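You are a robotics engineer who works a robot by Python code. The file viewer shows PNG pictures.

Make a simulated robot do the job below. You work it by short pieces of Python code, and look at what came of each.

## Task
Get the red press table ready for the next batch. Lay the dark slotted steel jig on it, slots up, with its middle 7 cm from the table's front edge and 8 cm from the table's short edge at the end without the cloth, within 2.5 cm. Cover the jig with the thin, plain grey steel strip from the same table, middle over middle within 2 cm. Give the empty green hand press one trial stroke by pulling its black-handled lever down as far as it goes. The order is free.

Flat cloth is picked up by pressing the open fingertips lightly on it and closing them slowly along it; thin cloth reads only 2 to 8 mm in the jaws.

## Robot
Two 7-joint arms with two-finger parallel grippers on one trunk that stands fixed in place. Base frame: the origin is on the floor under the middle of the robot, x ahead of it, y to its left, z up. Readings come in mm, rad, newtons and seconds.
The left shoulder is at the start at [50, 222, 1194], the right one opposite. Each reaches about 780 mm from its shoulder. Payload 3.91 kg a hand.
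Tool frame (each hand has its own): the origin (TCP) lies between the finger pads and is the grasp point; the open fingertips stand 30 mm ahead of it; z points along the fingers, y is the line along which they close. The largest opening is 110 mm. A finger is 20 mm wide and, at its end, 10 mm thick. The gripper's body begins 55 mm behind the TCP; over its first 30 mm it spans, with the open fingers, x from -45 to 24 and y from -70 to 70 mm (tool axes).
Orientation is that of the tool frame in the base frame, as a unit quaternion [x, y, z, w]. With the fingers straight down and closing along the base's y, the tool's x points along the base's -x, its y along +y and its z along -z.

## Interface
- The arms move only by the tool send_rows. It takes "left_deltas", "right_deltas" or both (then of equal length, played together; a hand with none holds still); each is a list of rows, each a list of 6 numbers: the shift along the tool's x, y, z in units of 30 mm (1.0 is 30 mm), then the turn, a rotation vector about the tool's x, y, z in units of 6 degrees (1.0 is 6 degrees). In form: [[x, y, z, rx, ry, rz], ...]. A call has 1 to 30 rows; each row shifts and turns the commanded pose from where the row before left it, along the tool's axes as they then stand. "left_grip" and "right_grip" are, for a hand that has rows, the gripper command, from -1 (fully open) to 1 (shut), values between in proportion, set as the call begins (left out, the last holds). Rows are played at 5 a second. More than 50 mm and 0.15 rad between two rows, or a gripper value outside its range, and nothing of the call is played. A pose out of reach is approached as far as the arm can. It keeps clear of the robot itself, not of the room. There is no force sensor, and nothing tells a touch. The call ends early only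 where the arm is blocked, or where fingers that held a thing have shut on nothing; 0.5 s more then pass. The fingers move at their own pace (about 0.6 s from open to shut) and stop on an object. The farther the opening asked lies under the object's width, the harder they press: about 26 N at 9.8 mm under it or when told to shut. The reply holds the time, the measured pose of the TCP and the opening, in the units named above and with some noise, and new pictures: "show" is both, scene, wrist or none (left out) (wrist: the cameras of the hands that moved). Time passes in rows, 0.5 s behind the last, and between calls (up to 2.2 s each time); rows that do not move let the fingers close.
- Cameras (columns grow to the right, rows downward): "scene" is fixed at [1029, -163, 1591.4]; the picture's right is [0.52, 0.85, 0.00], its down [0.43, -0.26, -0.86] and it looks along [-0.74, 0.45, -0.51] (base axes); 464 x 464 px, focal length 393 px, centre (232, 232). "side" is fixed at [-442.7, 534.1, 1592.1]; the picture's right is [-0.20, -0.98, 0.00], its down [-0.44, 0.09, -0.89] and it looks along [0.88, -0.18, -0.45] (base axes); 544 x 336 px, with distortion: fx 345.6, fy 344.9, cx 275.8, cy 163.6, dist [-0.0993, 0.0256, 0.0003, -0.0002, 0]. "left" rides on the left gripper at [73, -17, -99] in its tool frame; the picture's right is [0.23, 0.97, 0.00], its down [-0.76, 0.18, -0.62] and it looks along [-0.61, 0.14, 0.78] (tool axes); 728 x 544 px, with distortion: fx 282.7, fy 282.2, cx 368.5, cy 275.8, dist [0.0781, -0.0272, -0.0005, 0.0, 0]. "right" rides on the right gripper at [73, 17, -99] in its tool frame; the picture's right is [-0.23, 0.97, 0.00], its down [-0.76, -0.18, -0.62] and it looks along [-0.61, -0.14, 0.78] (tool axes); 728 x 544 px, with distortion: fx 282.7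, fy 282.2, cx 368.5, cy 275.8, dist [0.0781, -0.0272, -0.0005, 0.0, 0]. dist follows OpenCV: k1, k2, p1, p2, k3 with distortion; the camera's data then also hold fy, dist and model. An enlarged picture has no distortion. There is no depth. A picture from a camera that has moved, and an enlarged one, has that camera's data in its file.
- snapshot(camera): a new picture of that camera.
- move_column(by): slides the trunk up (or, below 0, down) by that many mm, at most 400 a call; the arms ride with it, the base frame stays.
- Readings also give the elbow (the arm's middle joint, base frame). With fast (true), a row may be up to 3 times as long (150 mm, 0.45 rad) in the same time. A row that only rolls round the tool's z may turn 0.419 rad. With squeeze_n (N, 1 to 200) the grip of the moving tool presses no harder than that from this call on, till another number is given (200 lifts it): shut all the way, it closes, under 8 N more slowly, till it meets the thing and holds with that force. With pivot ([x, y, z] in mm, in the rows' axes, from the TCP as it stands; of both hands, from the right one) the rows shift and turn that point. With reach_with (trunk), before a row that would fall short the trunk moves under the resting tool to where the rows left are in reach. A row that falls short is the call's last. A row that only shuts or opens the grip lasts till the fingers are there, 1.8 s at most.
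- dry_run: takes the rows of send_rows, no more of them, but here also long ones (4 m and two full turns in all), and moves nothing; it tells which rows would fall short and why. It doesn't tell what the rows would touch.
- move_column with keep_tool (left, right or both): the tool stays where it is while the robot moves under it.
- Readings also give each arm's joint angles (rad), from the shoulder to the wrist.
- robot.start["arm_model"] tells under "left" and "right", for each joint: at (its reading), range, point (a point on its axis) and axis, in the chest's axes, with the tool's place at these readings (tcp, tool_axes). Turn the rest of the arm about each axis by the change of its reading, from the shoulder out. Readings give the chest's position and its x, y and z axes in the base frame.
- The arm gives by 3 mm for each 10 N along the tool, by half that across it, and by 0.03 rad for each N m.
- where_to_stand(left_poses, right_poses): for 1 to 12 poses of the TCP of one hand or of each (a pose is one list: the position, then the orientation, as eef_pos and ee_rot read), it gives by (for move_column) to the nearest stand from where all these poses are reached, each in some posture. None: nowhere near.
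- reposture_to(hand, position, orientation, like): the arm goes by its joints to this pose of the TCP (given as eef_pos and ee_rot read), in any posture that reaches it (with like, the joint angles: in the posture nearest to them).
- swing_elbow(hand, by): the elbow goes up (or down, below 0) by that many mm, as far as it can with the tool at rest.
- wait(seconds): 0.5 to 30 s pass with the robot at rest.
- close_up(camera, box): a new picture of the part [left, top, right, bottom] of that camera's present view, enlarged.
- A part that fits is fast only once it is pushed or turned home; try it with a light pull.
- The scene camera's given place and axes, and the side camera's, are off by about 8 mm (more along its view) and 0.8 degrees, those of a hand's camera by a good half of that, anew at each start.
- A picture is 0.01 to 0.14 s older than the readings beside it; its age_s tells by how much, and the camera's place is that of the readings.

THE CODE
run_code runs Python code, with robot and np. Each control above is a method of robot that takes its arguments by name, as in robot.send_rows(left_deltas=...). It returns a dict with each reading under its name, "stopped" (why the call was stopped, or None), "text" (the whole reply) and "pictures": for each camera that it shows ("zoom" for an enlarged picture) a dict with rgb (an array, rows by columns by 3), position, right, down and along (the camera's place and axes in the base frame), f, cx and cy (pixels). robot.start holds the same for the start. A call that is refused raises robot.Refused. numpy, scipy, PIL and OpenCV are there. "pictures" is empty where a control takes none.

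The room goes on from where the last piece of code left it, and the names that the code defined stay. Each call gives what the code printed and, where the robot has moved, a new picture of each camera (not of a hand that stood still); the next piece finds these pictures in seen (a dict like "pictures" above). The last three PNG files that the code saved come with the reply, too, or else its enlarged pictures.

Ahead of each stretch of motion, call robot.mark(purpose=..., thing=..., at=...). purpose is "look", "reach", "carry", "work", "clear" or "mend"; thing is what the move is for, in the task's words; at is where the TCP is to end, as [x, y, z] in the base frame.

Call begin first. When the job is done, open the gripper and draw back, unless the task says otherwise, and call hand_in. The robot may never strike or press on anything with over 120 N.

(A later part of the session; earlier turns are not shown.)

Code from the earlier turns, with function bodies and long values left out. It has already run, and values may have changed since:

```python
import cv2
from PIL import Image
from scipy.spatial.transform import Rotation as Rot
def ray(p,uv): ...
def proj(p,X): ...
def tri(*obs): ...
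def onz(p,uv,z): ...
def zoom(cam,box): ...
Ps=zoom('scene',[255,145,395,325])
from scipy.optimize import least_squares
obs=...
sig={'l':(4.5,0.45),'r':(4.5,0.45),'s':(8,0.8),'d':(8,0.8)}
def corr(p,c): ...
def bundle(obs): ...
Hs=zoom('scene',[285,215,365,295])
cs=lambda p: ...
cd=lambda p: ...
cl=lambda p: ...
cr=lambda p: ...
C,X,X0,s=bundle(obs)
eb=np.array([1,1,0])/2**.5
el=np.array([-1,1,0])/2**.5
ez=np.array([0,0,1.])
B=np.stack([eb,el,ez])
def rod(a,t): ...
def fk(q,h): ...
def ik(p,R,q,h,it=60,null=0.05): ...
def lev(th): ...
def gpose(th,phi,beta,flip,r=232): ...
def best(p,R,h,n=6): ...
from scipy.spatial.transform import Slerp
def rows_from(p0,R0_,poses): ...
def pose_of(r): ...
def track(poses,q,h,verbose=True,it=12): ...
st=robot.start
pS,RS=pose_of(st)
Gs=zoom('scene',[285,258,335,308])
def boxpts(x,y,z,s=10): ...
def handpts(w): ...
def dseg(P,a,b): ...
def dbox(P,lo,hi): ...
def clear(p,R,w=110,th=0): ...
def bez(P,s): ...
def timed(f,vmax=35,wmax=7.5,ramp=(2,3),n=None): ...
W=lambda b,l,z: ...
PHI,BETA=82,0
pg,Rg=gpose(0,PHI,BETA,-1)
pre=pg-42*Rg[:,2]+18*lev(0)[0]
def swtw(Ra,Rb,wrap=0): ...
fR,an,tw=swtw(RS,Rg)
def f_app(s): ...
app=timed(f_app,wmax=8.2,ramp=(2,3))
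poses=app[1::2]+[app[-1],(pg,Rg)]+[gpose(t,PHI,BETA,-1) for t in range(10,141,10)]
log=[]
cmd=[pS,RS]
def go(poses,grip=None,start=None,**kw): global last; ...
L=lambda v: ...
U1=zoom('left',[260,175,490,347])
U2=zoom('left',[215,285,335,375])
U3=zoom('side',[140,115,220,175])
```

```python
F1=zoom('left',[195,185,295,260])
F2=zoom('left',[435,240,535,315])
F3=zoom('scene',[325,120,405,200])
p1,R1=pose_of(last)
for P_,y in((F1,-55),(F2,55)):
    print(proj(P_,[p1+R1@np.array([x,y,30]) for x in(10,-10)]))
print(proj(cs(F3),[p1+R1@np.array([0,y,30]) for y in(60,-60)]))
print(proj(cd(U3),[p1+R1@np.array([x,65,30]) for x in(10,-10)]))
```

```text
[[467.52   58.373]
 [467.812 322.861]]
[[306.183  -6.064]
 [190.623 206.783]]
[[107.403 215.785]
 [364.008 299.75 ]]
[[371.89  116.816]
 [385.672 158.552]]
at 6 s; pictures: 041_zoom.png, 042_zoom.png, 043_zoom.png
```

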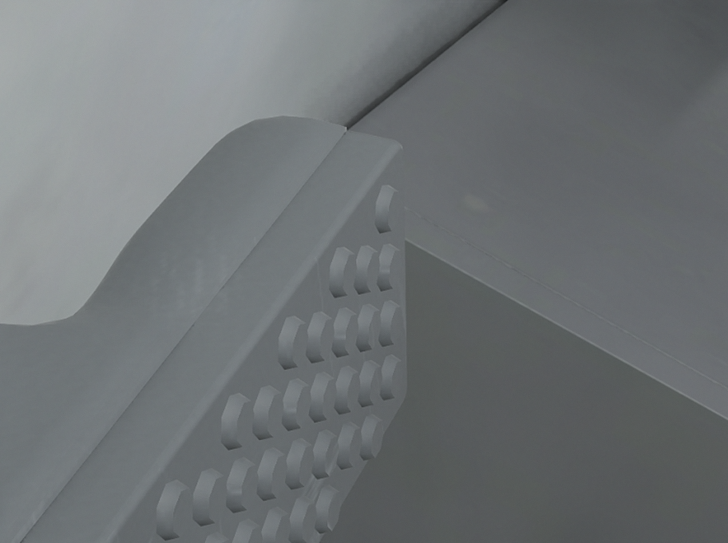

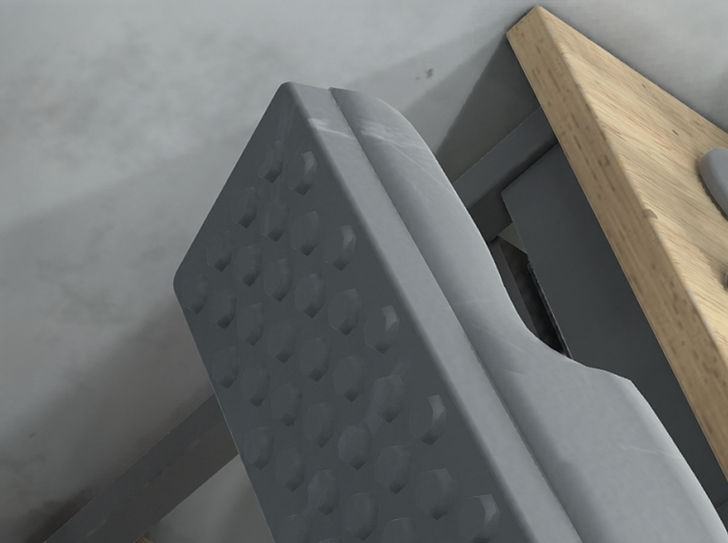

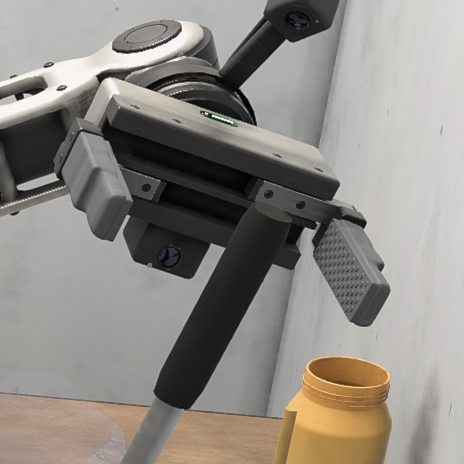

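```python
def corr(p,c):
    q=dict(p);M=np.stack([p['right'],p['down'],p['along']],1).astype(float)
    q['position']=np.array(p['position'])+M@c[:3]
    M2=M@Rot.from_rotvec(np.radians(c[3:6])).as_matrix()
    q['right'],q['down'],q['along']=M2.T
    return q
for n,uv in {'st1':(487,303),'st2':(474,327),'st3':(223,197),'st4':(240,173),'trayD':(323,312),'tabBR':(180,88)}.items():obs[n].append(('l',U2,uv))
obs['levtip'].append(('l',U1,(383,51)));obs['levh0'].append(('l',U1,(268,466)))
known=[('l',F1,(404,144),(p1,R1),(10,-55,30)),('l',F1,(407,392),(p1,R1),(-10,-55,30)),('l',F2,(283,80),(p1,R1),(10,55,30)),('l',F2,(171,283),(p1,R1),(-10,55,30)),
 ('d',U3,(369,114),(p1,R1),(10,65,30)),('d',U3,(384,157),(p1,R1),(-10,65,30)),('s',F3,(114,215),(p1,R1),(0,60,30)),('s',F3,(370,305),(p1,R1),(0,-60,30))]
def bundle(obs,known):
    names=list(obs);cams=list(sig)
    X0=np.array([tri(*[(p,uv) for _,p,uv in obs[n]])[0] for n in names])
    def res(x):
        C={c:x[6*i:6*i+6] for i,c in enumerate(cams)};X=x[26:].reshape(-1,3);r=[]
        for c in cams:r+=list(C[c][:3]/sig[c][0]*1.5)+list(C[c][3:]/sig[c][1]*1.5)
        r+=[x[24]/1,x[25]/.5]
        for n,Xi in zip(names,X):
            for c,p,uv in obs[n]:
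                dist=np.linalg.norm(Xi-p['position'])
                r+=list((proj(corr(p,C[c]),Xi)-uv)/np.sqrt(.7**2+(p['f']*.0012)**2+(p['f']/dist*(1.5 if n[:3]=='tab' else .4))**2))
        for c,p,uv,(pp,RR),v in known:
            Xi=pp+RR@(np.array(v,float)+[0,np.sign(v[1])*x[24],x[25]]);dist=np.linalg.norm(Xi-p['position'])
            r+=list((proj(corr(p,C[c]),Xi)-uv)/(p['f']/dist*(.4 if c=='l' else 1)))
        return np.array(r)
    s=least_squares(res,np.r_[np.zeros(26),X0.ravel()],loss='soft_l1')
    return {c:s.x[6*i:6*i+6] for i,c in enumerate(cams)},dict(zip(names,s.x[26:].reshape(-1,3))),s
C,X,s=bundle(obs,known)
print(C,s.x[24:26],np.abs(s.fun[26:]).max(),s.fun[26:].std(),s.fun[-16:])
for n in X:print(n,B@X[n])
d=X['levtip']-X['root'];d/=np.linalg.norm(d);print(B@d,np.degrees(np.arccos(d[2])),B@(X['root']-20*d))
o,r_=ray(cs(Hs),(231,181))
for l in (118,122,126):print(B@(o+r_*(l-o@el)/(r_@el)))
```

```text
{'l': array([ 1.588, -5.464,  2.548,  0.165,  0.432, -0.083]), 'r': array([ 0.31 ,  1.323, -1.055, -0.222,  0.568,  0.029]), 's': array([-3.435, -0.244, -0.06 ,  0.331,  0.294,  0.165]), 'd': array([ 3.083,  2.268,  3.484, -0.09 , -0.085,  0.326])} [ 0.31  -0.263] 1.64415631480506 0.38035026677680583 [ 0.088 -1.305  0.198  1.644  0.379 -0.813 -0.579  0.596  0.71   0.017  0.279 -0.587 -0.337  1.033  0.301 -0.514]
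trayA [ 660.092 -145.038  727.773]
trayB [659.81  -45.566 728.563]
trayC [728.682 -44.8   730.653]
trayD [ 728.806 -144.457  729.012]
st1 [ 671.035 -186.623  721.646]
st2 [ 672.095 -173.459  721.333]
st3 [ 783.742 -178.764  721.05 ]
st4 [ 783.242 -192.457  721.082]
j1 [ 544.45  -126.219  727.932]
j2 [ 560.951 -126.123  728.569]
j3 [561.016 -34.163 729.211]
j4 [544.438 -34.244 729.461]
hole [544.34   16.377 765.048]
tabFR [ 439.38  -220.214  716.476]
tabBR [ 822.015 -219.244  719.181]
levtip [ 729.192  138.624 1265.695]
levh0 [ 701.398  138.787 1176.42 ]
ramtop [ 618.863  193.932 1099.897]
root [ 654.728  139.157 1017.969]
[ 0.288 -0.002  0.958] 16.73062246869194 [648.971 139.198 998.816]
[ 646.879  118.    1005.347]
[ 647.036  122.    1002.908]
[ 647.194  126.    1000.47 ]
at 6 s; pictures: none, as the robot has not moved
```

```python
HUB=W(648.5,139,999.5);A0=16.8
pg,Rg=gpose(0,PHI,BETA,-1)
def lin(a,b):
    sl=Slerp([0,1],Rot.from_matrix([a[1],b[1]]));return lambda s:(a[0]+(b[0]-a[0])*s,sl(np.clip(s,0,1)).as_matrix())
r=go(timed(lin(tuple(cmd),(pg,Rg)),vmax=18,ramp=(1,1)),grip=-0.2)
r=go([(pg,Rg)],grip=1)
```

```text
t 6.7 stopped None blz [ 716.299  136.33  1222.8  ] err [ 0.744 -2.67   1.202] rot err [ 0.112  0.078 -0.12 ] w 65.9 
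  q [0.3, 1.278, 0.513, 0.941, 2.293, -1.513, 2.286] elbow [89.7, 508.4, 1124.3] chest [-0.9, -0.6, 1194.6]
t 7.7 stopped None blz [ 716.582  136.754 1222.9  ] err [ 1.027 -2.246  1.302] rot err [0.062 0.229 0.043] w 19.2 
  q [0.3, 1.279, 0.513, 0.939, 2.293, -1.513, 2.288] elbow [89.7, 508.4, 1124.3] chest [-0.9, -0.5, 1194.6]
at 8 s; pictures: scene, left, side
```

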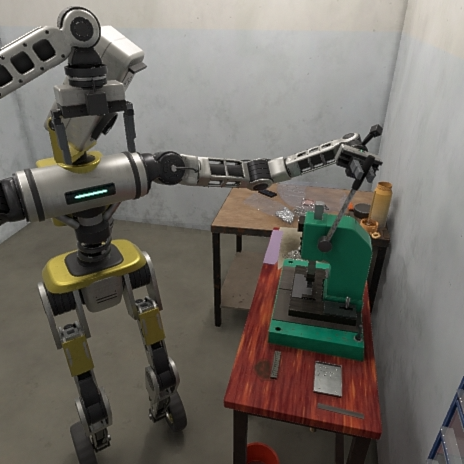

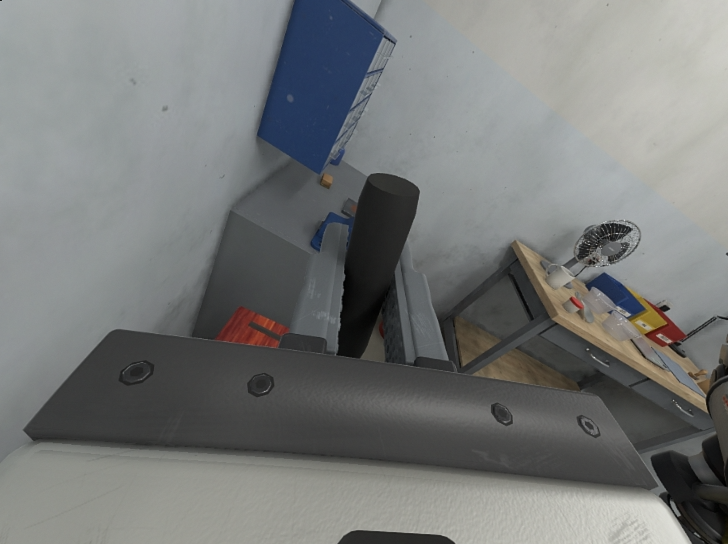

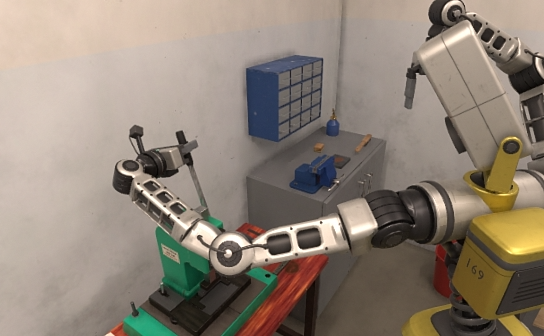

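```python
cmd[0]=cmd[0]+W(.8,-2.4,1.2)
HUB=W(648.5,136.6,999.5);RG=233.4
arc=lambda th:gpose(th,PHI,BETA,-1,RG)
def levstate(r,th):
    p,R=pose_of(r);d=B@(p-HUB);a=A0-np.degrees(np.arctan2(d[0],d[2]))
    print('cmd',th,'meas angle %.2f lag mm %.1f radius %.1f'%(a,np.radians(th-a)*RG,np.hypot(d[0],d[2])))
robot.mark(purpose='work',thing='black-handled lever of the green hand press',at=L(arc(100)[0]))
r=go(timed(lambda s:arc(58*s),vmax=22,ramp=(2,2)))
levstate(r,58)
G2=zoom('scene',[285,258,335,308]);G3=zoom('scene',[275,175,365,265])
```

```text
t 10.7 stopped None blz [ 494.692  137.744 1174.3  ] err [-0.07   1.144 -0.814] rot err [ 0.113 -0.135  0.392] w 19.2 
  q [-0.028, 0.501, 1.381, 2.004, 2.101, -1.71, 1.806] elbow [44.1, 382.6, 940.3] chest [-0.9, -0.7, 1194.6]
cmd 58 meas angle 58.14 lag mm -0.6 radius 232.8
at 11 s; pictures: scene, left, side, 048_zoom.png, 049_zoom.png
```

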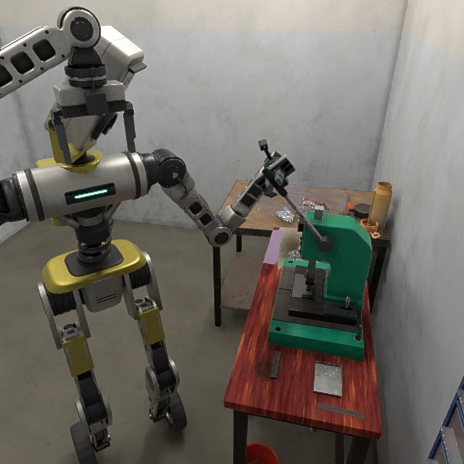

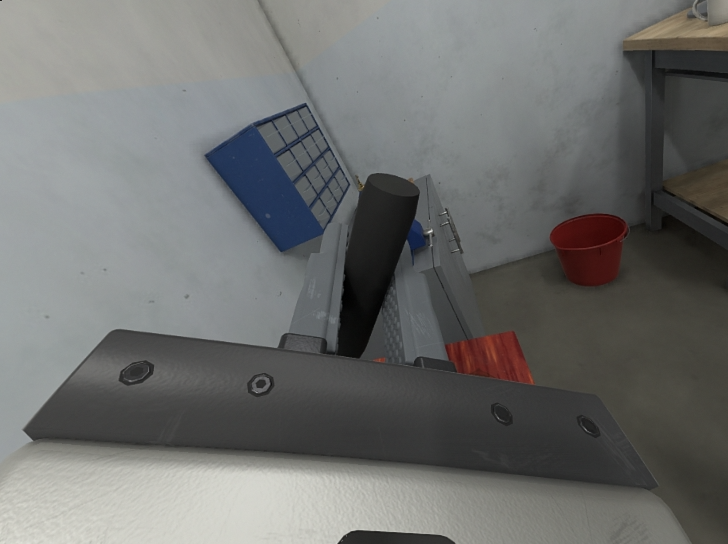

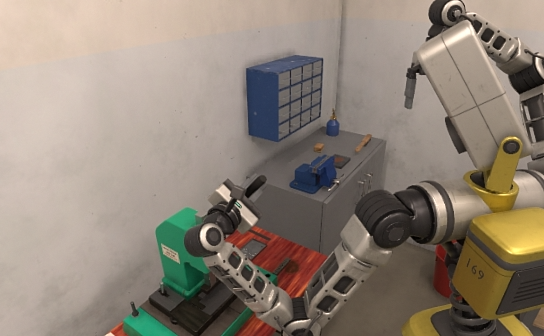

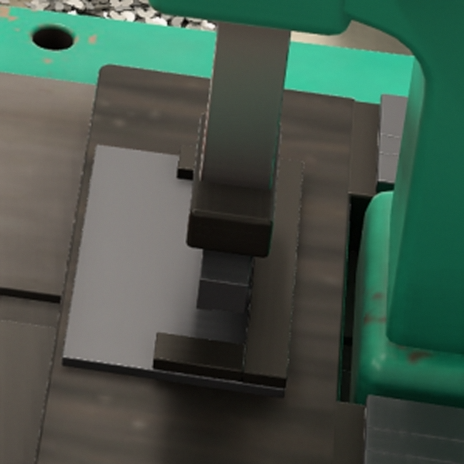

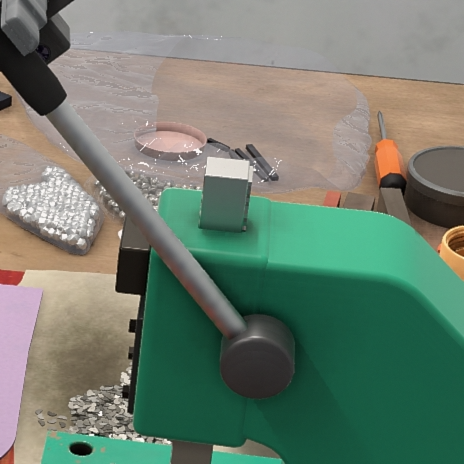

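```python
def onl(p,uv,l):
    o,d=ray(p,uv);return B@(o+d*(l-o@el)/(d@el))
a=onl(cs(Gs),(201,274),149);b=onl(cs(G2),(197,307),149);print(a,b,a-b)
a=onl(cs(Gs),(204,246),149);b=onl(cs(G2),(199,280),149);print(a,b,a-b)
a=onl(cs(Ps),(207,154),183);b=onl(cs(G3),(204,174),183);print(a,b,a-b)
```

```text
[611.203 149.    829.579] [611.2   149.    815.592] [ 0.003  0.    13.988]
[611.078 149.    841.299] [610.789 149.    826.972] [ 0.289  0.    14.327]
[ 607.484  183.    1098.381] [ 606.808  183.    1085.585] [ 0.676  0.    12.797]
at 11 s; pictures: none, as the robot has not moved
```

```python
th=58
def levlag(r,th):
    p,R=pose_of(r);d=B@(p-HUB);a=A0-np.degrees(np.arctan2(d[0],d[2]))
    return a,np.radians(th-a)*RG,np.hypot(d[0],d[2])
import io,contextlib
prev=-0.6
while th<128:
    th+=3.1
    with contextlib.redirect_stdout(io.StringIO()):
        r=go([arc(th)])
    a,lag,rad=levlag(r,th)
    p,R=pose_of(r)
    print('t',r['t'],'cmd %.1f meas %.2f lag %.1f rad %.1f'%(th,a,lag,rad),'w',r['left_width'],r['stopped'],B@np.degrees(Rot.from_matrix(R@cmd[1].T).as_rotvec()))
    if r['stopped'] or lag-prev>2.0 or lag>4 or r['left_width']>20.5:break
    prev=lag
print(r['text'])
G2=zoom('scene',[285,258,335,308]);G4=zoom('side',[170,215,260,305])
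```

```text
t 11.6 cmd 61.1 meas 61.51 lag -1.7 rad 233.7 w 19.2 None [ 0.043 -0.169  0.341]
t 12.2 cmd 64.2 meas 64.25 lag -0.2 rad 233.9 w 19.2 None [-0.007 -0.184  0.155]
t 12.8 cmd 67.3 meas 67.31 lag -0.0 rad 234.1 w 19.2 None [-0.035 -0.296  0.198]
t 13.3 cmd 70.4 meas 70.40 lag -0.0 rad 233.1 w 19.2 None [ 0.122 -0.124  0.191]
t 14.0 cmd 73.5 meas 73.55 lag -0.2 rad 233.6 w 19.2 None [ 0.051 -0.178  0.157]
t 14.5 cmd 76.6 meas 76.54 lag 0.3 rad 232.8 w 19.2 None [-0.114 -0.107  0.213]
t 15.2 cmd 79.7 meas 80.13 lag -1.7 rad 233.7 w 19.2 None [ 0.029 -0.301  0.238]
t 15.8 cmd 82.8 meas 82.76 lag 0.2 rad 233.9 w 19.2 None [-0.025 -0.238  0.175]
t 16.5 cmd 85.9 meas 85.61 lag 1.2 rad 233.8 w 19.2 None [-0.076 -0.141  0.171]
t 17.1 cmd 89.0 meas 89.44 lag -1.8 rad 233.6 w 19.2 None [ 0.037 -0.296  0.125]
t 17.8 cmd 92.1 meas 92.21 lag -0.5 rad 234.6 w 19.2 None [-0.014 -0.173  0.184]
t 18.3 cmd 95.2 meas 94.86 lag 1.4 rad 233.4 w 19.2 None [-0.051 -0.169 -0.011]
t 19.0 cmd 98.3 meas 97.98 lag 1.3 rad 234.0 w 19.2 None [ 0.104 -0.132 -0.085]
t 19.6 cmd 101.4 meas 99.45 lag 8.0 rad 232.8 w 19.8 None [-0.223  0.836  0.17 ]
t: 19.6
left_eef_pos: [197.8, 392.8, 1029.3]
left_ee_rot: [0.289, -0.588, 0.711, -0.257]
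left_width: 19.8
left_joint angles: [-0.461, 0.129, 1.237, 1.967, 2.281, -1.738, 0.459]
left_elbow: [-74.4, 276.4, 927.5]
right_eef_pos: [279.7, 0.1, 1364.7]
right_ee_rot: [0.0, 1.0, 0.001, 0.0]
right_width: 109.8
right_joint angles: [2.416, 0.164, -1.342, 1.353, -0.75, 2.007, -1.66]
right_elbow: [242.5, -249.8, 1424.3]
left joints allow a turn about the tool's z of: [3.491, -3.142]
trunk travel left (down, up): [-436.0, 46.0]
chest position: [-0.2, 0.1, 1195.2]
chest axes: [[1.0, 0.0, 0.0], [0.0, 1.0, 0.0008], [0.0, -0.0008, 1.0]]
at 20 s; pictures: scene, left, side, 065_zoom.png, 066_zoom.png
```

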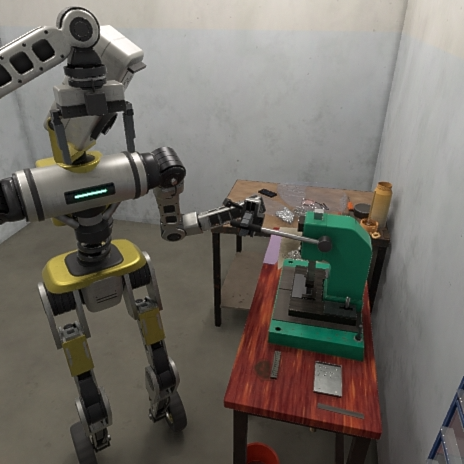

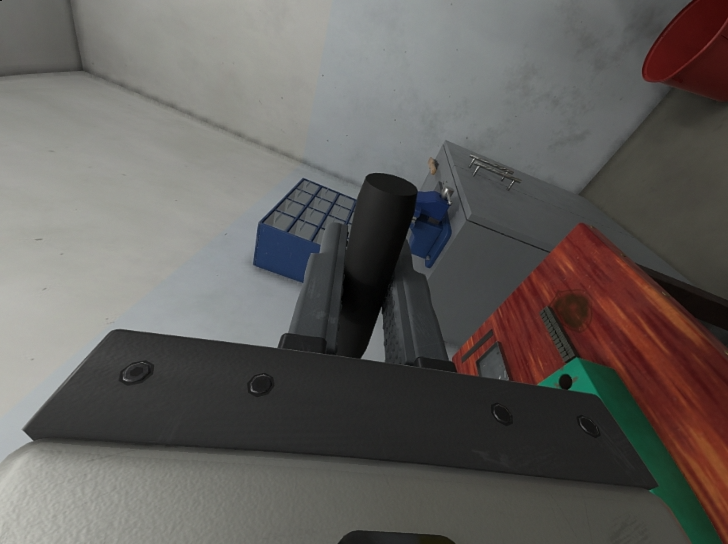

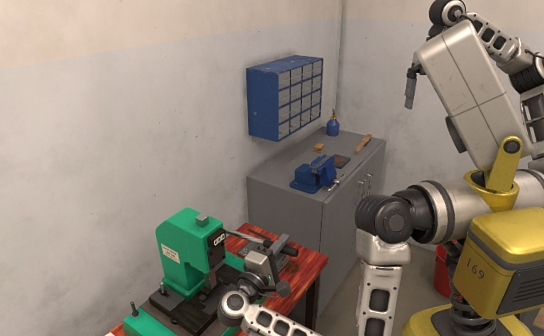

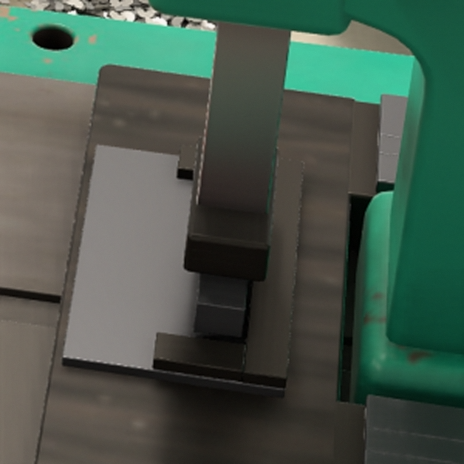

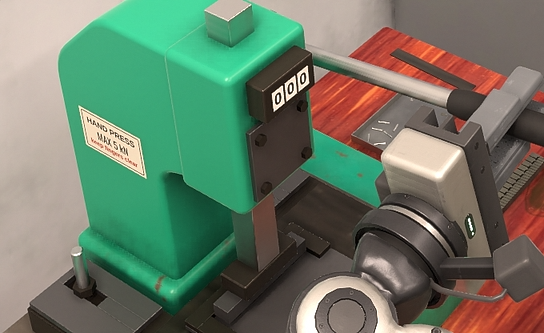

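```python
K0=zoom('scene',[225,200,305,280])
V1=zoom('left',[445,215,665,390])
th+=0.8
r=go([arc(th)]);print(levlag(r,th))
K1=zoom('scene',[225,200,305,280])
g0=cv2.cvtColor(K0['rgb'],cv2.COLOR_RGB2GRAY).astype(float);g1=cv2.cvtColor(K1['rgb'],cv2.COLOR_RGB2GRAY).astype(float)
Image.fromarray(np.hstack([K0['rgb'],K1['rgb'],np.repeat(np.clip(128+3*(g1-g0),0,255).astype('uint8')[...,None],3,2)])).save('cmp.png')
Image.fromarray(V1['rgb']).save('v1.png')
Image.fromarray(zoom('side',[190,220,250,260])['rgb']).save('cnt.png')
```

```text
t 20.2 stopped None blz [ 417.829  137.815 1029.2  ] err [ 1.978  1.215 10.982] rot err [-0.671  0.346  0.383] w 19.8 
  q [-0.454, 0.126, 1.237, 1.963, 2.283, -1.742, 0.435] elbow [-72.3, 278.7, 928.9] chest [-0.3, -0.2, 1195.1]
(np.float64(99.46324516057518), np.float64(11.148440338016322), np.float64(232.57475591073757))
at 20 s; pictures: scene, side, cmp.png, v1.png, cnt.png
```

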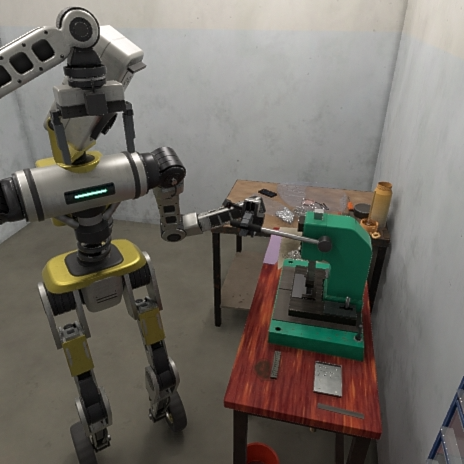

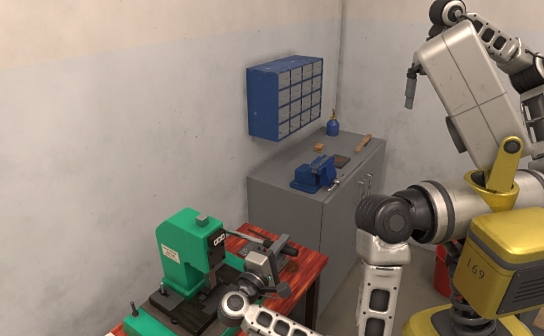

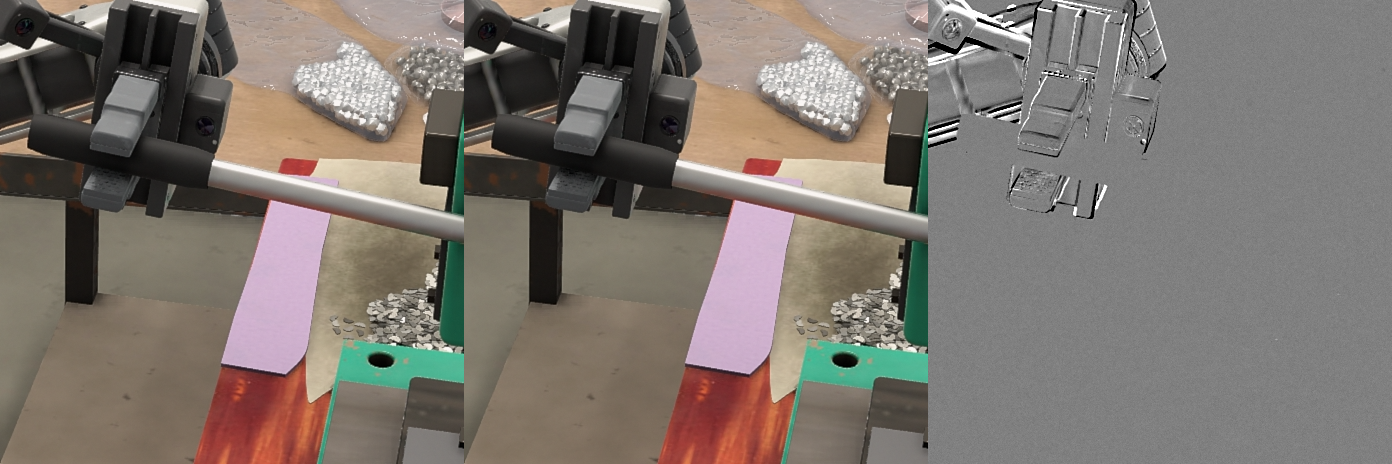

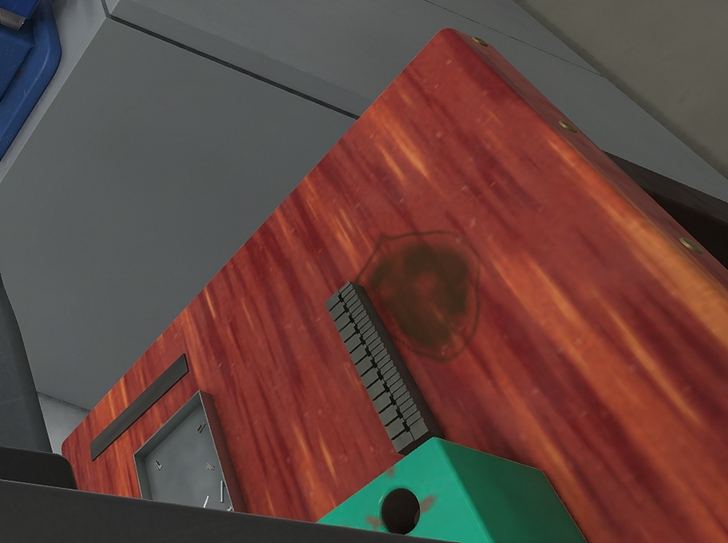

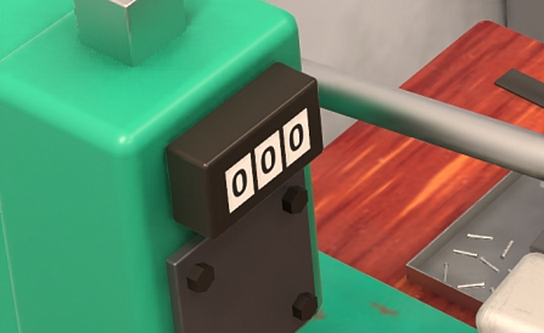

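```python
robot.mark(purpose='work',thing='black-handled lever of the green hand press',at=L(arc(0)[0]))
r=go([arc(99.5),arc(96.5)],grip=1-2*42/110)
th=96.5;print(levlag(r,th))
K2=zoom('scene',[225,200,305,280])
V2=zoom('left',[445,215,665,390])
```

```text
t 21.1 stopped None blz [ 417.547  138.098 1042.5  ] err [-1.315  1.498  1.268] rot err [ 0.148 -0.102 -0.081] w 42.4 
  q [-0.483, 0.15, 1.244, 2.0, 2.307, -1.7, 0.557] elbow [-79.9, 284.9, 933.0] chest [1.0, -0.7, 1193.8]
(np.float64(96.25316325842115), np.float64(1.0055137738609228), np.float64(234.92231500012664))
at 21 s; pictures: scene, left, side, 075_zoom.png, 076_zoom.png
```

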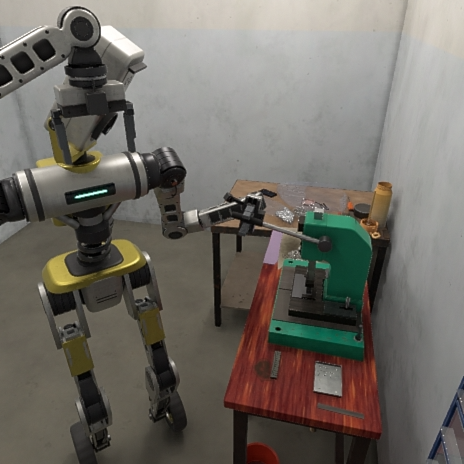

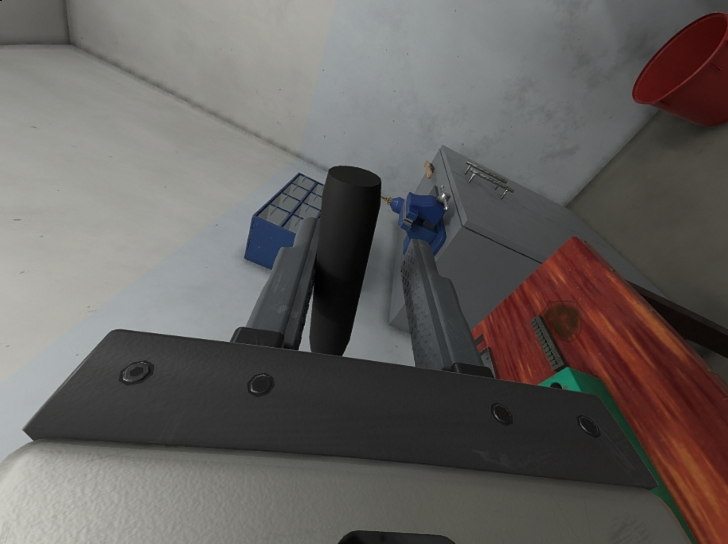

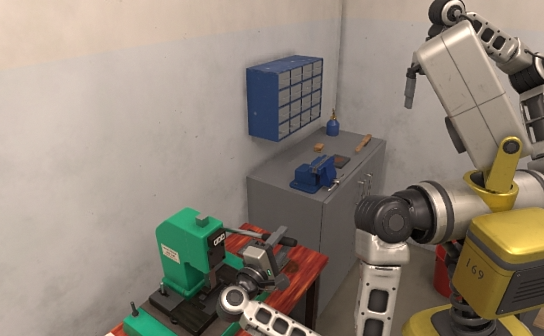

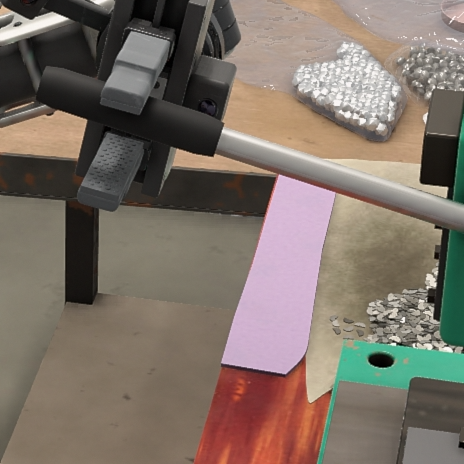

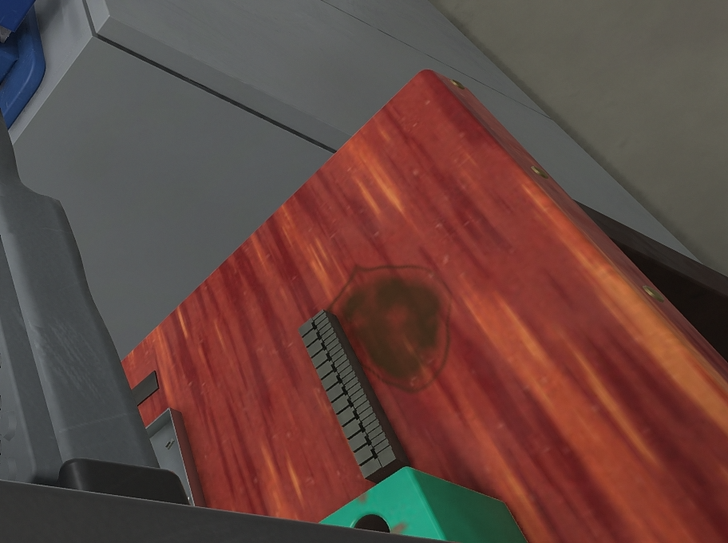

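```python
for n,uv in {'j1':(325,310),'j2':(300,329),'j3':(368,480),'j4':(396,459),'st1':(155,372),'st2':(158,387),'trayA':(169,408)}.items():obs[n].append(('l',V2,uv))
C,X,s=bundle(obs,known)
print(C,s.x[24:26],np.abs(s.fun[26:]).max(),s.fun[26:].std())
for n in X:print(n,B@X[n])
def down(ydir,lean=0):
    y=np.array(ydir,float);y/=np.linalg.norm(y);z=-ez;x=np.cross(y,z)
    return np.stack([x,y,z],1)@rod(np.array([0,1.,0]),np.radians(lean))
Rj=down(-eb);pj=W(552.7,-80,1090)
back=timed(lambda s:arc(96.5*(1-s)),vmax=26,ramp=(2,3))
p0,R0g=arc(0)
fR2,an,tw=swtw(R0g,Rj);print(an,tw)
sm=lambda s:np.clip(s,0,1)**2*(3-2*np.clip(s,0,1))
def f_tr(s):return bez([p0,p0-130*R0g[:,2]+45*ez,W(590,230,1290),W(520,0,1230),W(552.7,-80,1160),pj],s),fR2(np.clip((s-.08)/.87,0,1)**1.2)
tr=timed(f_tr,vmax=36,wmax=7.5,ramp=(2,2));print(len(back),len(tr))
q=track(back,np.array(last['left_joint angles']),1194.6,verbose=False)
q=track(tr,q,1194.6)
print([clear(*x,w=50) for x in tr]);print(min(clear(*f_tr(s),w=42)[1] for s in np.linspace(0,.3,40)))
print(robot.dry_run(left_deltas=rows_from(*cmd,back[2::3]+[back[-1]]+tr))['text'])
for h in (920,950,980):
    qq,e,m,P=ik(W(552.7,-80,752),Rj,q,h);print(h,'jig',np.round(qq,2),round(e),np.round(B@P[3]))
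    for off,lean in((30,0),(38,0),(44,0),(35,2)):
        q2=qq.copy();q2[6]-=1.57
        q2,e,m,P=ik(W(727.5-off,-181,751),down(el+.05*eb,-lean),q2,h);print('   strip',off,lean,np.round(q2,2),round(e,1),np.round(B@P[3]),np.linalg.norm(P[5]-P[1]))
```

```text
{'l': array([ 1.439, -5.396,  2.702,  0.179,  0.496, -0.113]), 'r': array([ 0.623,  1.159, -0.88 , -0.226,  0.658,  0.015]), 's': array([-1.183,  0.032,  3.108,  0.397,  0.221,  0.186]), 'd': array([ 3.058,  3.089,  4.61 , -0.029, -0.107,  0.316])} [ 0.224 -0.337] 1.5401942913621205 0.38308803926915697
trayA [ 659.818 -143.89   730.583]
trayB [659.43  -44.665 730.617]
trayC [728.098 -43.835 732.741]
trayD [ 728.231 -143.258  731.233]
st1 [ 670.821 -185.156  723.831]
st2 [ 671.694 -172.233  723.753]
st3 [ 782.962 -177.389  723.355]
st4 [ 782.475 -191.056  723.382]
j1 [ 544.539 -125.185  729.771]
j2 [ 560.907 -125.117  730.672]
j3 [560.973 -33.299 730.443]
j4 [544.433 -33.467 731.203]
hole [544.241  16.988 766.864]
tabFR [ 439.786 -219.     718.582]
tabBR [ 821.112 -217.786  721.409]
levtip [ 729.183  138.84  1265.691]
levh0 [ 701.319  138.98  1176.604]
ramtop [ 618.668  194.042 1100.331]
root [ 654.357  139.357 1018.824]
87.69462940223698 24.308291178975015
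18 17
0 [ 714.  147. 1227.] [ 0.28  1.3   0.53  0.92  2.31 -1.53  2.28] e0 m0.47 dq0.05 [  86.  511. 1131.]
1 [ 708.  168. 1236.] [ 0.27  1.31  0.61  0.88  2.28 -1.6   2.3 ] e0 m0.41 dq0.08 [  82.  512. 1136.]
2 [ 690.  194. 1250.] [ 0.14  1.34  0.81  0.9   2.22 -1.69  2.34] e0 m0.32 dq0.21 [  70.  515. 1144.]
3 [ 663.  199. 1259.] [-0.01  1.33  1.04  1.04  2.1  -1.76  2.43] e0 m0.25 dq0.23 [  59.  515. 1141.]
4 [ 637.  185. 1260.] [-0.13  1.31  1.17  1.22  2.04 -1.78  2.52] e0 m0.23 dq0.18 [  49.  514. 1136.]
5 [ 614.  160. 1256.] [-0.24  1.3   1.24  1.4   2.02 -1.77  2.6 ] e0 m0.24 dq0.18 [  41.  514. 1134.]
6 [ 596.  130. 1249.] [-0.34  1.31  1.27  1.55  2.   -1.74  2.67] e0 m0.27 dq0.15 [  36.  514. 1138.]
7 [ 581.  100. 1239.] [-0.41  1.34  1.26  1.67  1.98 -1.7   2.73] e0 m0.27 dq0.12 [  35.  516. 1148.]
8 [ 569.   69. 1227.] [-0.46  1.4   1.22  1.75  1.96 -1.66  2.79] e0 m0.21 dq0.09 [  41.  518. 1162.]
9 [ 560.   38. 1213.] [-0.48  1.48  1.15  1.81  1.93 -1.62  2.84] e0 m0.16 dq0.08 [  52.  520. 1182.]
10 [ 554.    7. 1197.] [-0.49  1.58  1.05  1.84  1.92 -1.57  2.89] e0 m0.11 dq0.11 [  68.  519. 1209.]
11 [ 550.  -22. 1178.] [-0.49  1.73  0.92  1.84  1.93 -1.51  2.91] e0 m0.09 dq0.14 [  89.  513. 1244.]
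12 [ 549.  -46. 1159.] [-0.5   1.89  0.78  1.8   1.97 -1.44  2.9 ] e0 m0.10 dq0.17 [ 113.  499. 1282.]
13 [ 550.  -63. 1138.] [-0.53  2.07  0.67  1.75  2.03 -1.39  2.87] e0 m0.13 dq0.17 [ 140.  478. 1318.]
14 [ 551.  -75. 1118.] [-0.6   2.21  0.6   1.69  2.09 -1.36  2.82] e0 m0.18 dq0.15 [ 168.  453. 1340.]
15 [ 552.  -79. 1102.] [-0.65  2.28  0.57  1.66  2.11 -1.35  2.8 ] e0 m0.20 dq0.07 [ 184.  441. 1345.]
16 [ 553.  -80. 1090.] [-0.66  2.28  0.55  1.67  2.11 -1.31  2.8 ] e0 m0.20 dq0.04 [ 187.  440. 1344.]
[('lever', 13), ('lever', 7), ('lever', 21), ('lever', 31), ('lever', 38), ('lever', 51), ('lever', 68), ('lever', 72), ('lever', 79), ('lever', 86), ('lever', 96), ('lever', 112), ('lever', 131), ('lever', 150), ('lever', 165), ('lever', 172), ('lever', 172)]
3
every row is in reach
920 jig [-0.75  2.31  0.47  1.71  2.07 -1.12  2.82] 0 [ 452.  164. 1058.]
   strip 30 0 [-1.15  2.57  0.77  0.51  2.3  -1.43  0.67] 196.8 [ 468.   58. 1011.] 576.537487973645
   strip 38 0 [-1.15  2.57  0.77  0.58  2.29 -1.41  0.71] 173.6 [ 468.   58. 1011.] 572.7875522872316
   strip 44 0 [-1.15  2.57  0.77  0.62  2.28 -1.4   0.73] 156.7 [ 468.   58. 1011.] 569.6390704904665
   strip 35 2 [-1.15  2.57  0.77  0.61  2.26 -1.37  0.73] 163.0 [ 468.   58. 1011.] 570.7856774133619
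950 jig [-0.82  2.32  0.44  1.71  2.05 -1.04  2.83] 0 [ 458.  155. 1080.]
   strip 30 0 [-1.15  2.57  0.71  0.56  2.35 -1.35  0.68] 214.6 [ 468.   59. 1041.] 574.0954741818462
   strip 38 0 [-1.15  2.57  0.71  0.62  2.34 -1.33  0.71] 192.4 [ 468.   59. 1041.] 570.1923046901304
   strip 44 0 [-1.15  2.57  0.71  0.66  2.32 -1.32  0.73] 176.8 [ 468.   59. 1041.] 567.0651167133155
   strip 35 2 [-1.15  2.57  0.71  0.64  2.31 -1.3   0.73] 182.7 [ 468.   59. 1041.] 568.197445633598
980 jig [-0.89  2.34  0.42  1.7   2.04 -0.96  2.83] 0 [ 463.  144. 1101.]
   strip 30 0 [-1.15  2.57  0.66  0.59  2.4  -1.28  0.68] 238.8 [ 469.   59. 1070.] 572.0401590122265
   strip 38 0 [-1.15  2.57  0.66  0.65  2.38 -1.26  0.71] 217.2 [ 469.   59. 1070.] 568.03190634996
   strip 44 0 [-1.15  2.57  0.66  0.69  2.37 -1.25  0.73] 202.7 [ 469.   59. 1070.] 564.9795556546594
   strip 35 2 [-1.15  2.57  0.66  0.67  2.35 -1.22  0.73] 208.3 [ 469.   59. 1070.] 566.0753865261586
at 21 s; pictures: scene, side
```

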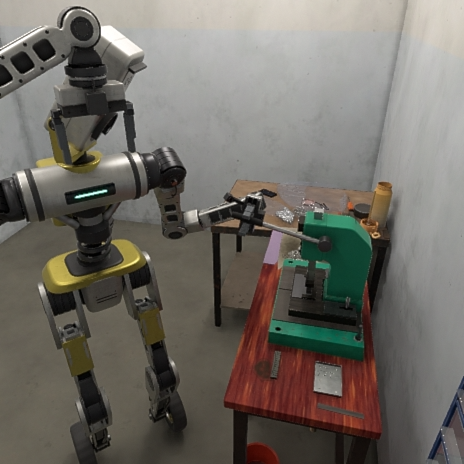

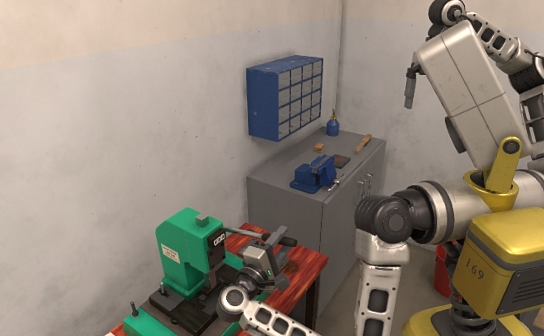

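```python
qb=track(back,np.array(last['left_joint angles']),1194.6,verbose=False);print(qb)
for h in (930,960,1000):
    for yd in (-eb,eb):
        qq,e,m,P=ik(W(552.7,-80,752),down(yd),np.array([2,.9,-1.9,1.7,1.8,-1.2,2.5 if yd@eb<0 else -.6]),h);print(h,'jig',np.round(qq,2),round(e),np.round(B@P[3]))
    for off,lean in((30,0),(38,0),(44,0),(35,2)):
        q2,e,m,P=ik(W(727.5-off,-181,751),down(el+.05*eb,-lean),np.array([1.7,.5,-1.5,.5,1.6,-1.5,.8]),h);print('   strip',off,lean,np.round(q2,2),round(e,1),np.round(B@P[3]),round(np.linalg.norm(P[5]-P[1])))
for name,ctrl,rf in [
 ('A',[p0,p0-150*R0g[:,2]+30*ez,W(600,260,1240),W(610,0,1200),W(560,-80,1160),pj],lambda s:np.clip((s-.15)/.85,0,1)**1.5),
 ('B',[p0,p0-150*R0g[:,2]+60*ez,W(640,240,1330),W(640,0,1270),W(560,-80,1160),pj],lambda s:np.clip((s-.15)/.8,0,1)**1.2),
 ('C',[p0,p0-90*R0g[:,2]+110*lev(0)[0],W(690,200,1400),W(640,-40,1330),W(560,-80,1180),pj],lambda s:np.clip((s-.15)/.8,0,1)**1.2),
 ]:
    f=lambda s:(bez(ctrl,s),fR2(rf(s)))
    tr=timed(f,vmax=36,wmax=7.5,ramp=(2,2));print(name,len(tr))
    q=track(tr,qb,1194.6)
    print([clear(*f(s),w=42)[1] for s in np.linspace(0,.7,36)])
    Rst=down(el+.05*eb)
    print(robot.dry_run(left_deltas=rows_from(*cmd,back[2::4]+[back[-1]]+tr+[(W(552.7,-80,752+235),Rj),(W(509,-140,752+235),Rj),(W(690,-181,780+235),Rst),(W(690,-181,750+235),Rst)]))['text'])
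```

```text
.6   0.17 -1.5   0.03  1.49 -1.58  0.41] 106.6 [423. -65. 939.] 586
   strip 38 0 [ 1.59  0.42 -1.57  0.36  1.57 -1.59  0.68] 0.0 [462.  -4. 935.] 583
   strip 44 0 [ 1.6   0.47 -1.6   0.48  1.6  -1.58  0.75] 0.0 [468.  11. 937.] 578
   strip 35 2 [ 1.59  0.46 -1.58  0.45  1.56 -1.56  0.73] 0.0 [466.   7. 936.] 580
960 jig [ 1.69  1.11 -1.79  1.71  1.61 -1.46  2.95] 0 [480. 197. 974.]
960 jig [ 1.67  1.11 -1.75  1.71  1.6  -1.47 -0.19] 0 [480. 198. 971.]
   strip 30 0 [ 1.53  0.32 -1.49  0.15  1.49 -1.54  0.56] 3.8 [448. -30. 950.] 587
   strip 38 0 [ 1.53  0.41 -1.54  0.36  1.54 -1.54  0.68] 0.0 [461.  -5. 950.] 583
   strip 44 0 [ 1.54  0.47 -1.57  0.48  1.57 -1.54  0.75] 0.0 [468.  11. 951.] 578
   strip 35 2 [ 1.53  0.45 -1.55  0.44  1.53 -1.51  0.72] 0.0 [466.   6. 950.] 580
1000 jig [ 1.54  1.1  -1.72  1.69  1.54 -1.4   2.96] 0 [481. 195. 993.]
1000 jig [ 1.54  1.1  -1.73  1.69  1.54 -1.4  -0.19] 0 [481. 195. 993.]
   strip 30 0 [ 1.46  0.43 -1.51  0.39  1.52 -1.48  0.69] 11.0 [463.   2. 969.] 582
   strip 38 0 [ 1.46  0.36 -1.49  0.25  1.5  -1.48  0.62] 0.0 [453. -18. 969.] 586
   strip 44 0 [ 1.46  0.44 -1.52  0.42  1.53 -1.48  0.72] 0.0 [463.   3. 969.] 581
   strip 35 2 [ 1.46  0.42 -1.51  0.37  1.5  -1.45  0.69] 0.0 [461.  -2. 969.] 583
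A 18
0 [ 714.  148. 1226.] [ 0.28  1.29  0.53  0.92  2.31 -1.54  2.28] e0 m0.47 dq0.05 [  85.  511. 1131.]
1 [ 709.  170. 1231.] [ 0.27  1.3   0.61  0.87  2.28 -1.61  2.28] e0 m0.40 dq0.08 [  83.  512. 1134.]
2 [ 695.  201. 1237.] [ 0.17  1.31  0.79  0.85  2.24 -1.69  2.3 ] e0 m0.31 dq0.18 [  73.  513. 1136.]
3 [ 666.  213. 1239.] [-0.02  1.26  1.07  1.    2.15 -1.75  2.4 ] e0 m0.26 dq0.28 [  57.  510. 1119.]
4 [ 643.  188. 1232.] [-0.16  1.2   1.17  1.23  2.11 -1.71  2.48] e0 m0.30 dq0.23 [  43.  506. 1105.]
5 [ 629.  158. 1224.] [-0.26  1.19  1.18  1.4   2.09 -1.64  2.53] e0 m0.37 dq0.17 [  32.  505. 1102.]
6 [ 617.  126. 1216.] [-0.33  1.2   1.17  1.53  2.06 -1.58  2.57] e0 m0.43 dq0.13 [  27.  506. 1107.]
7 [ 608.   94. 1207.] [-0.39  1.24  1.14  1.63  2.02 -1.52  2.62] e0 m0.38 dq0.10 [  26.  509. 1117.]
8 [ 599.   62. 1197.] [-0.43  1.29  1.09  1.71  1.98 -1.46  2.68] e0 m0.32 dq0.08 [  31.  513. 1133.]
9 [ 591.   30. 1186.] [-0.45  1.38  1.02  1.77  1.95 -1.42  2.74] e0 m0.26 dq0.09 [  41.  517. 1155.]
10 [ 583.   -1. 1174.] [-0.47  1.5   0.94  1.81  1.92 -1.37  2.8 ] e0 m0.20 dq0.12 [  57.  520. 1184.]
11 [ 576.  -26. 1161.] [-0.47  1.63  0.84  1.81  1.92 -1.33  2.84] e0 m0.16 dq0.14 [  76.  518. 1218.]
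12 [ 570.  -47. 1148.] [-0.47  1.78  0.73  1.8   1.95 -1.3   2.86] e0 m0.14 dq0.15 [  97.  510. 1255.]
13 [ 564.  -62. 1134.] [-0.49  1.94  0.64  1.78  2.   -1.26  2.86] e0 m0.14 dq0.16 [ 119.  495. 1292.]
14 [ 559.  -73. 1120.] [-0.52  2.09  0.56  1.75  2.06 -1.24  2.84] e0 m0.16 dq0.15 [ 141.  475. 1322.]
15 [ 555.  -78. 1105.] [-0.57  2.21  0.53  1.71  2.11 -1.25  2.81] e0 m0.19 dq0.12 [ 164.  454. 1341.]
16 [ 553.  -80. 1095.] [-0.62  2.28  0.52  1.68  2.13 -1.28  2.8 ] e0 m0.20 dq0.06 [ 179.  442. 1348.]
17 [ 553.  -80. 1090.] [-0.65  2.3   0.52  1.67  2.13 -1.29  2.79] e0 m0.21 dq0.03 [ 187.  437. 1349.]
[10, 9, 7, 7, 13, 19, 26, 31, 36, 40, 42, 43, 42, 41, 40, 37, 35, 32, 31, 30, 30, 32, 35, 40, 45, 41, 37, 36, 37, 39, 40, 43, 48, 50, 55, 61]
left hand would fall short: row 26, 27 (row 26: joint 1, 2 at its end (1 is at the shoulder); short by 58.0 mm and 0.489 rad; another posture of the arm reaches the last pose; with reach_with the robot looks for a place from which the rows are in reach)
B 18
0 [ 714.  147. 1228.] [ 0.29  1.3   0.52  0.92  2.31 -1.53  2.28] e0 m0.47 dq0.05 [  86.  511. 1132.]
1 [ 710.  168. 1238.] [ 0.31  1.32  0.56  0.86  2.29 -1.6   2.29] e0 m0.41 dq0.07 [  84.  513. 1139.]
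2 [ 701.  196. 1256.] [ 0.29  1.37  0.64  0.8   2.28 -1.68  2.31] e0 m0.33 dq0.08 [  78.  516. 1153.]
3 [ 685.  210. 1276.] [ 0.22  1.42  0.77  0.82  2.22 -1.74  2.36] e0 m0.26 dq0.13 [  70.  518. 1166.]
4 [ 672.  199. 1284.] [ 0.15  1.43  0.86  0.93  2.14 -1.76  2.41] e0 m0.24 dq0.11 [  66.  518. 1170.]
5 [ 659.  176. 1284.] [ 0.08  1.43  0.9   1.07  2.08 -1.76  2.47] e0 m0.25 dq0.14 [  63.  519. 1171.]
6 [ 648.  145. 1278.] [ 0.01  1.45  0.91  1.21  2.04 -1.73  2.53] e0 m0.28 dq0.14 [  62.  519. 1173.]
7 [ 637.  113. 1269.] [-0.05  1.47  0.88  1.34  2.02 -1.68  2.58] e0 m0.32 dq0.12 [  61.  519. 1180.]
8 [ 627.   82. 1257.] [-0.1   1.52  0.84  1.44  2.01 -1.63  2.63] e0 m0.37 dq0.10 [  62.  520. 1192.]
9 [ 618.   52. 1242.] [-0.14  1.58  0.78  1.52  2.01 -1.58  2.67] e0 m0.34 dq0.08 [  65.  519. 1209.]
10 [ 608.   23. 1226.] [-0.18  1.66  0.71  1.58  2.02 -1.52  2.7 ] e0 m0.30 dq0.09 [  72.  517. 1232.]
11 [ 597.   -5. 1207.] [-0.23  1.78  0.62  1.63  2.04 -1.44  2.73] e0 m0.27 dq0.11 [  82.  510. 1262.]
12 [ 586.  -30. 1185.] [-0.29  1.92  0.55  1.66  2.09 -1.37  2.74] e0 m0.26 dq0.14 [  98.  498. 1296.]
13 [ 576.  -50. 1162.] [-0.37  2.06  0.5   1.67  2.13 -1.32  2.75] e0 m0.25 dq0.14 [ 120.  480. 1327.]
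14 [ 567.  -66. 1140.] [-0.46  2.18  0.49  1.67  2.16 -1.29  2.75] e0 m0.25 dq0.12 [ 145.  459. 1347.]
15 [ 559.  -75. 1118.] [-0.56  2.28  0.5   1.65  2.16 -1.31  2.76] e0 m0.24 dq0.10 [ 171.  442. 1355.]
16 [ 555.  -79. 1101.] [-0.62  2.31  0.52  1.65  2.15 -1.32  2.77] e0 m0.23 dq0.06 [ 184.  435. 1353.]
17 [ 553.  -80. 1090.] [-0.64  2.3   0.52  1.67  2.13 -1.29  2.79] e0 m0.21 dq0.02 [ 187.  437. 1349.]
[10, 8, 6, 6, 11, 18, 24, 29, 33, 36, 38, 38, 38, 36, 34, 32, 29, 26, 24, 24, 25, 27, 31, 36, 41, 40, 35, 33, 33, 35, 37, 41, 46, 50, 57, 65]
left hand would fall short: row 26, 27 (row 26: joint 1, 2 at its end (1 is at the shoulder); short by 58.0 mm and 0.489 rad; another posture of the arm reaches the last pose; with reach_with the robot looks for a place from which the rows are in reach)
C 18
0 [ 717.  144. 1232.] [ 0.34  1.31  0.46  0.9   2.32 -1.53  2.28] e0 m0.48 dq0.09 [  89.  512. 1137.]
1 [ 720.  157. 1251.] [ 0.51  1.36  0.32  0.81  2.32 -1.58  2.28] e0 m0.43 dq0.17 [  93.  514. 1155.]
2 [ 719.  173. 1283.] [ 0.94  1.4  -0.02  0.69  2.3  -1.66  2.3 ] e0 m0.35 dq0.42 [ 101.  515. 1181.]
3 [ 712.  174. 1314.] [ 1.4   1.37 -0.27  0.65  2.06 -1.76  2.37] e0 m0.24 dq0.46 [ 117.  512. 1203.]
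4 [ 700.  158. 1329.] [ 1.57  1.36 -0.4   0.73  1.95 -1.8   2.44] e0 m0.21 dq0.17 [ 120.  511. 1213.]
5 [ 687.  134. 1333.] [ 1.62  1.36 -0.51  0.87  1.93 -1.79  2.5 ] e0 m0.22 dq0.14 [ 119.  511. 1215.]
6 [ 672.  104. 1329.] [ 1.64  1.37 -0.61  1.02  1.92 -1.77  2.57] e0 m0.23 dq0.15 [ 118.  511. 1216.]
7 [ 657.   74. 1318.] [ 1.66  1.37 -0.71  1.15  1.91 -1.76  2.63] e0 m0.25 dq0.14 [ 119.  511. 1216.]
8 [ 643.   45. 1302.] [ 1.69  1.36 -0.8   1.27  1.88 -1.75  2.69] e0 m0.26 dq0.12 [ 122.  510. 1217.]
9 [ 629.   19. 1284.] [ 1.72  1.35 -0.9   1.36  1.86 -1.74  2.75] e0 m0.26 dq0.10 [ 128.  508. 1219.]
10 [ 616.   -6. 1262.] [ 1.76  1.32 -1.01  1.45  1.83 -1.74  2.8 ] e0 m0.21 dq0.11 [ 136.  506. 1222.]
11 [ 602.  -27. 1238.] [ 1.79  1.29 -1.12  1.52  1.8  -1.74  2.84] e0 m0.16 dq0.11 [ 145.  502. 1225.]
12 [ 589.  -46. 1211.] [ 1.83  1.25 -1.25  1.57  1.78 -1.74  2.88] e0 m0.12 dq0.12 [ 156.  498. 1229.]
13 [ 577.  -61. 1181.] [ 1.86  1.2  -1.38  1.61  1.76 -1.75  2.91] e0 m0.10 dq0.13 [ 168.  492. 1234.]
14 [ 566.  -72. 1151.] [ 1.89  1.15 -1.52  1.63  1.75 -1.75  2.92] e0 m0.08 dq0.14 [ 182.  485. 1240.]
15 [ 558.  -78. 1123.] [ 1.92  1.09 -1.65  1.64  1.75 -1.75  2.93] e0 m0.08 dq0.14 [ 196.  476. 1247.]
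16 [ 554.  -80. 1102.] [ 1.94  1.07 -1.75  1.65  1.76 -1.71  2.93] e0 m0.07 dq0.09 [ 199.  474. 1249.]
17 [ 553.  -80. 1090.] [ 1.96  1.08 -1.8   1.67  1.76 -1.66  2.94] e0 m0.07 dq0.06 [ 197.  475. 1250.]
[10, 10, 9, 8, 6, 4, 4, 6, 10, 14, 18, 22, 24, 26, 28, 29, 30, 32, 34, 37, 40, 43, 48, 47, 42, 38, 35, 34, 36, 40, 46, 53, 58, 64, 71, 80]
left hand would fall short: row 26, 27 (row 26: joint 1, 2 at its end (1 is at the shoulder); short by 58.0 mm and 0.489 rad; another posture of the arm reaches the last pose; with reach_with the robot looks for a place from which the rows are in reach)
at 21 s; pictures: scene, side
```

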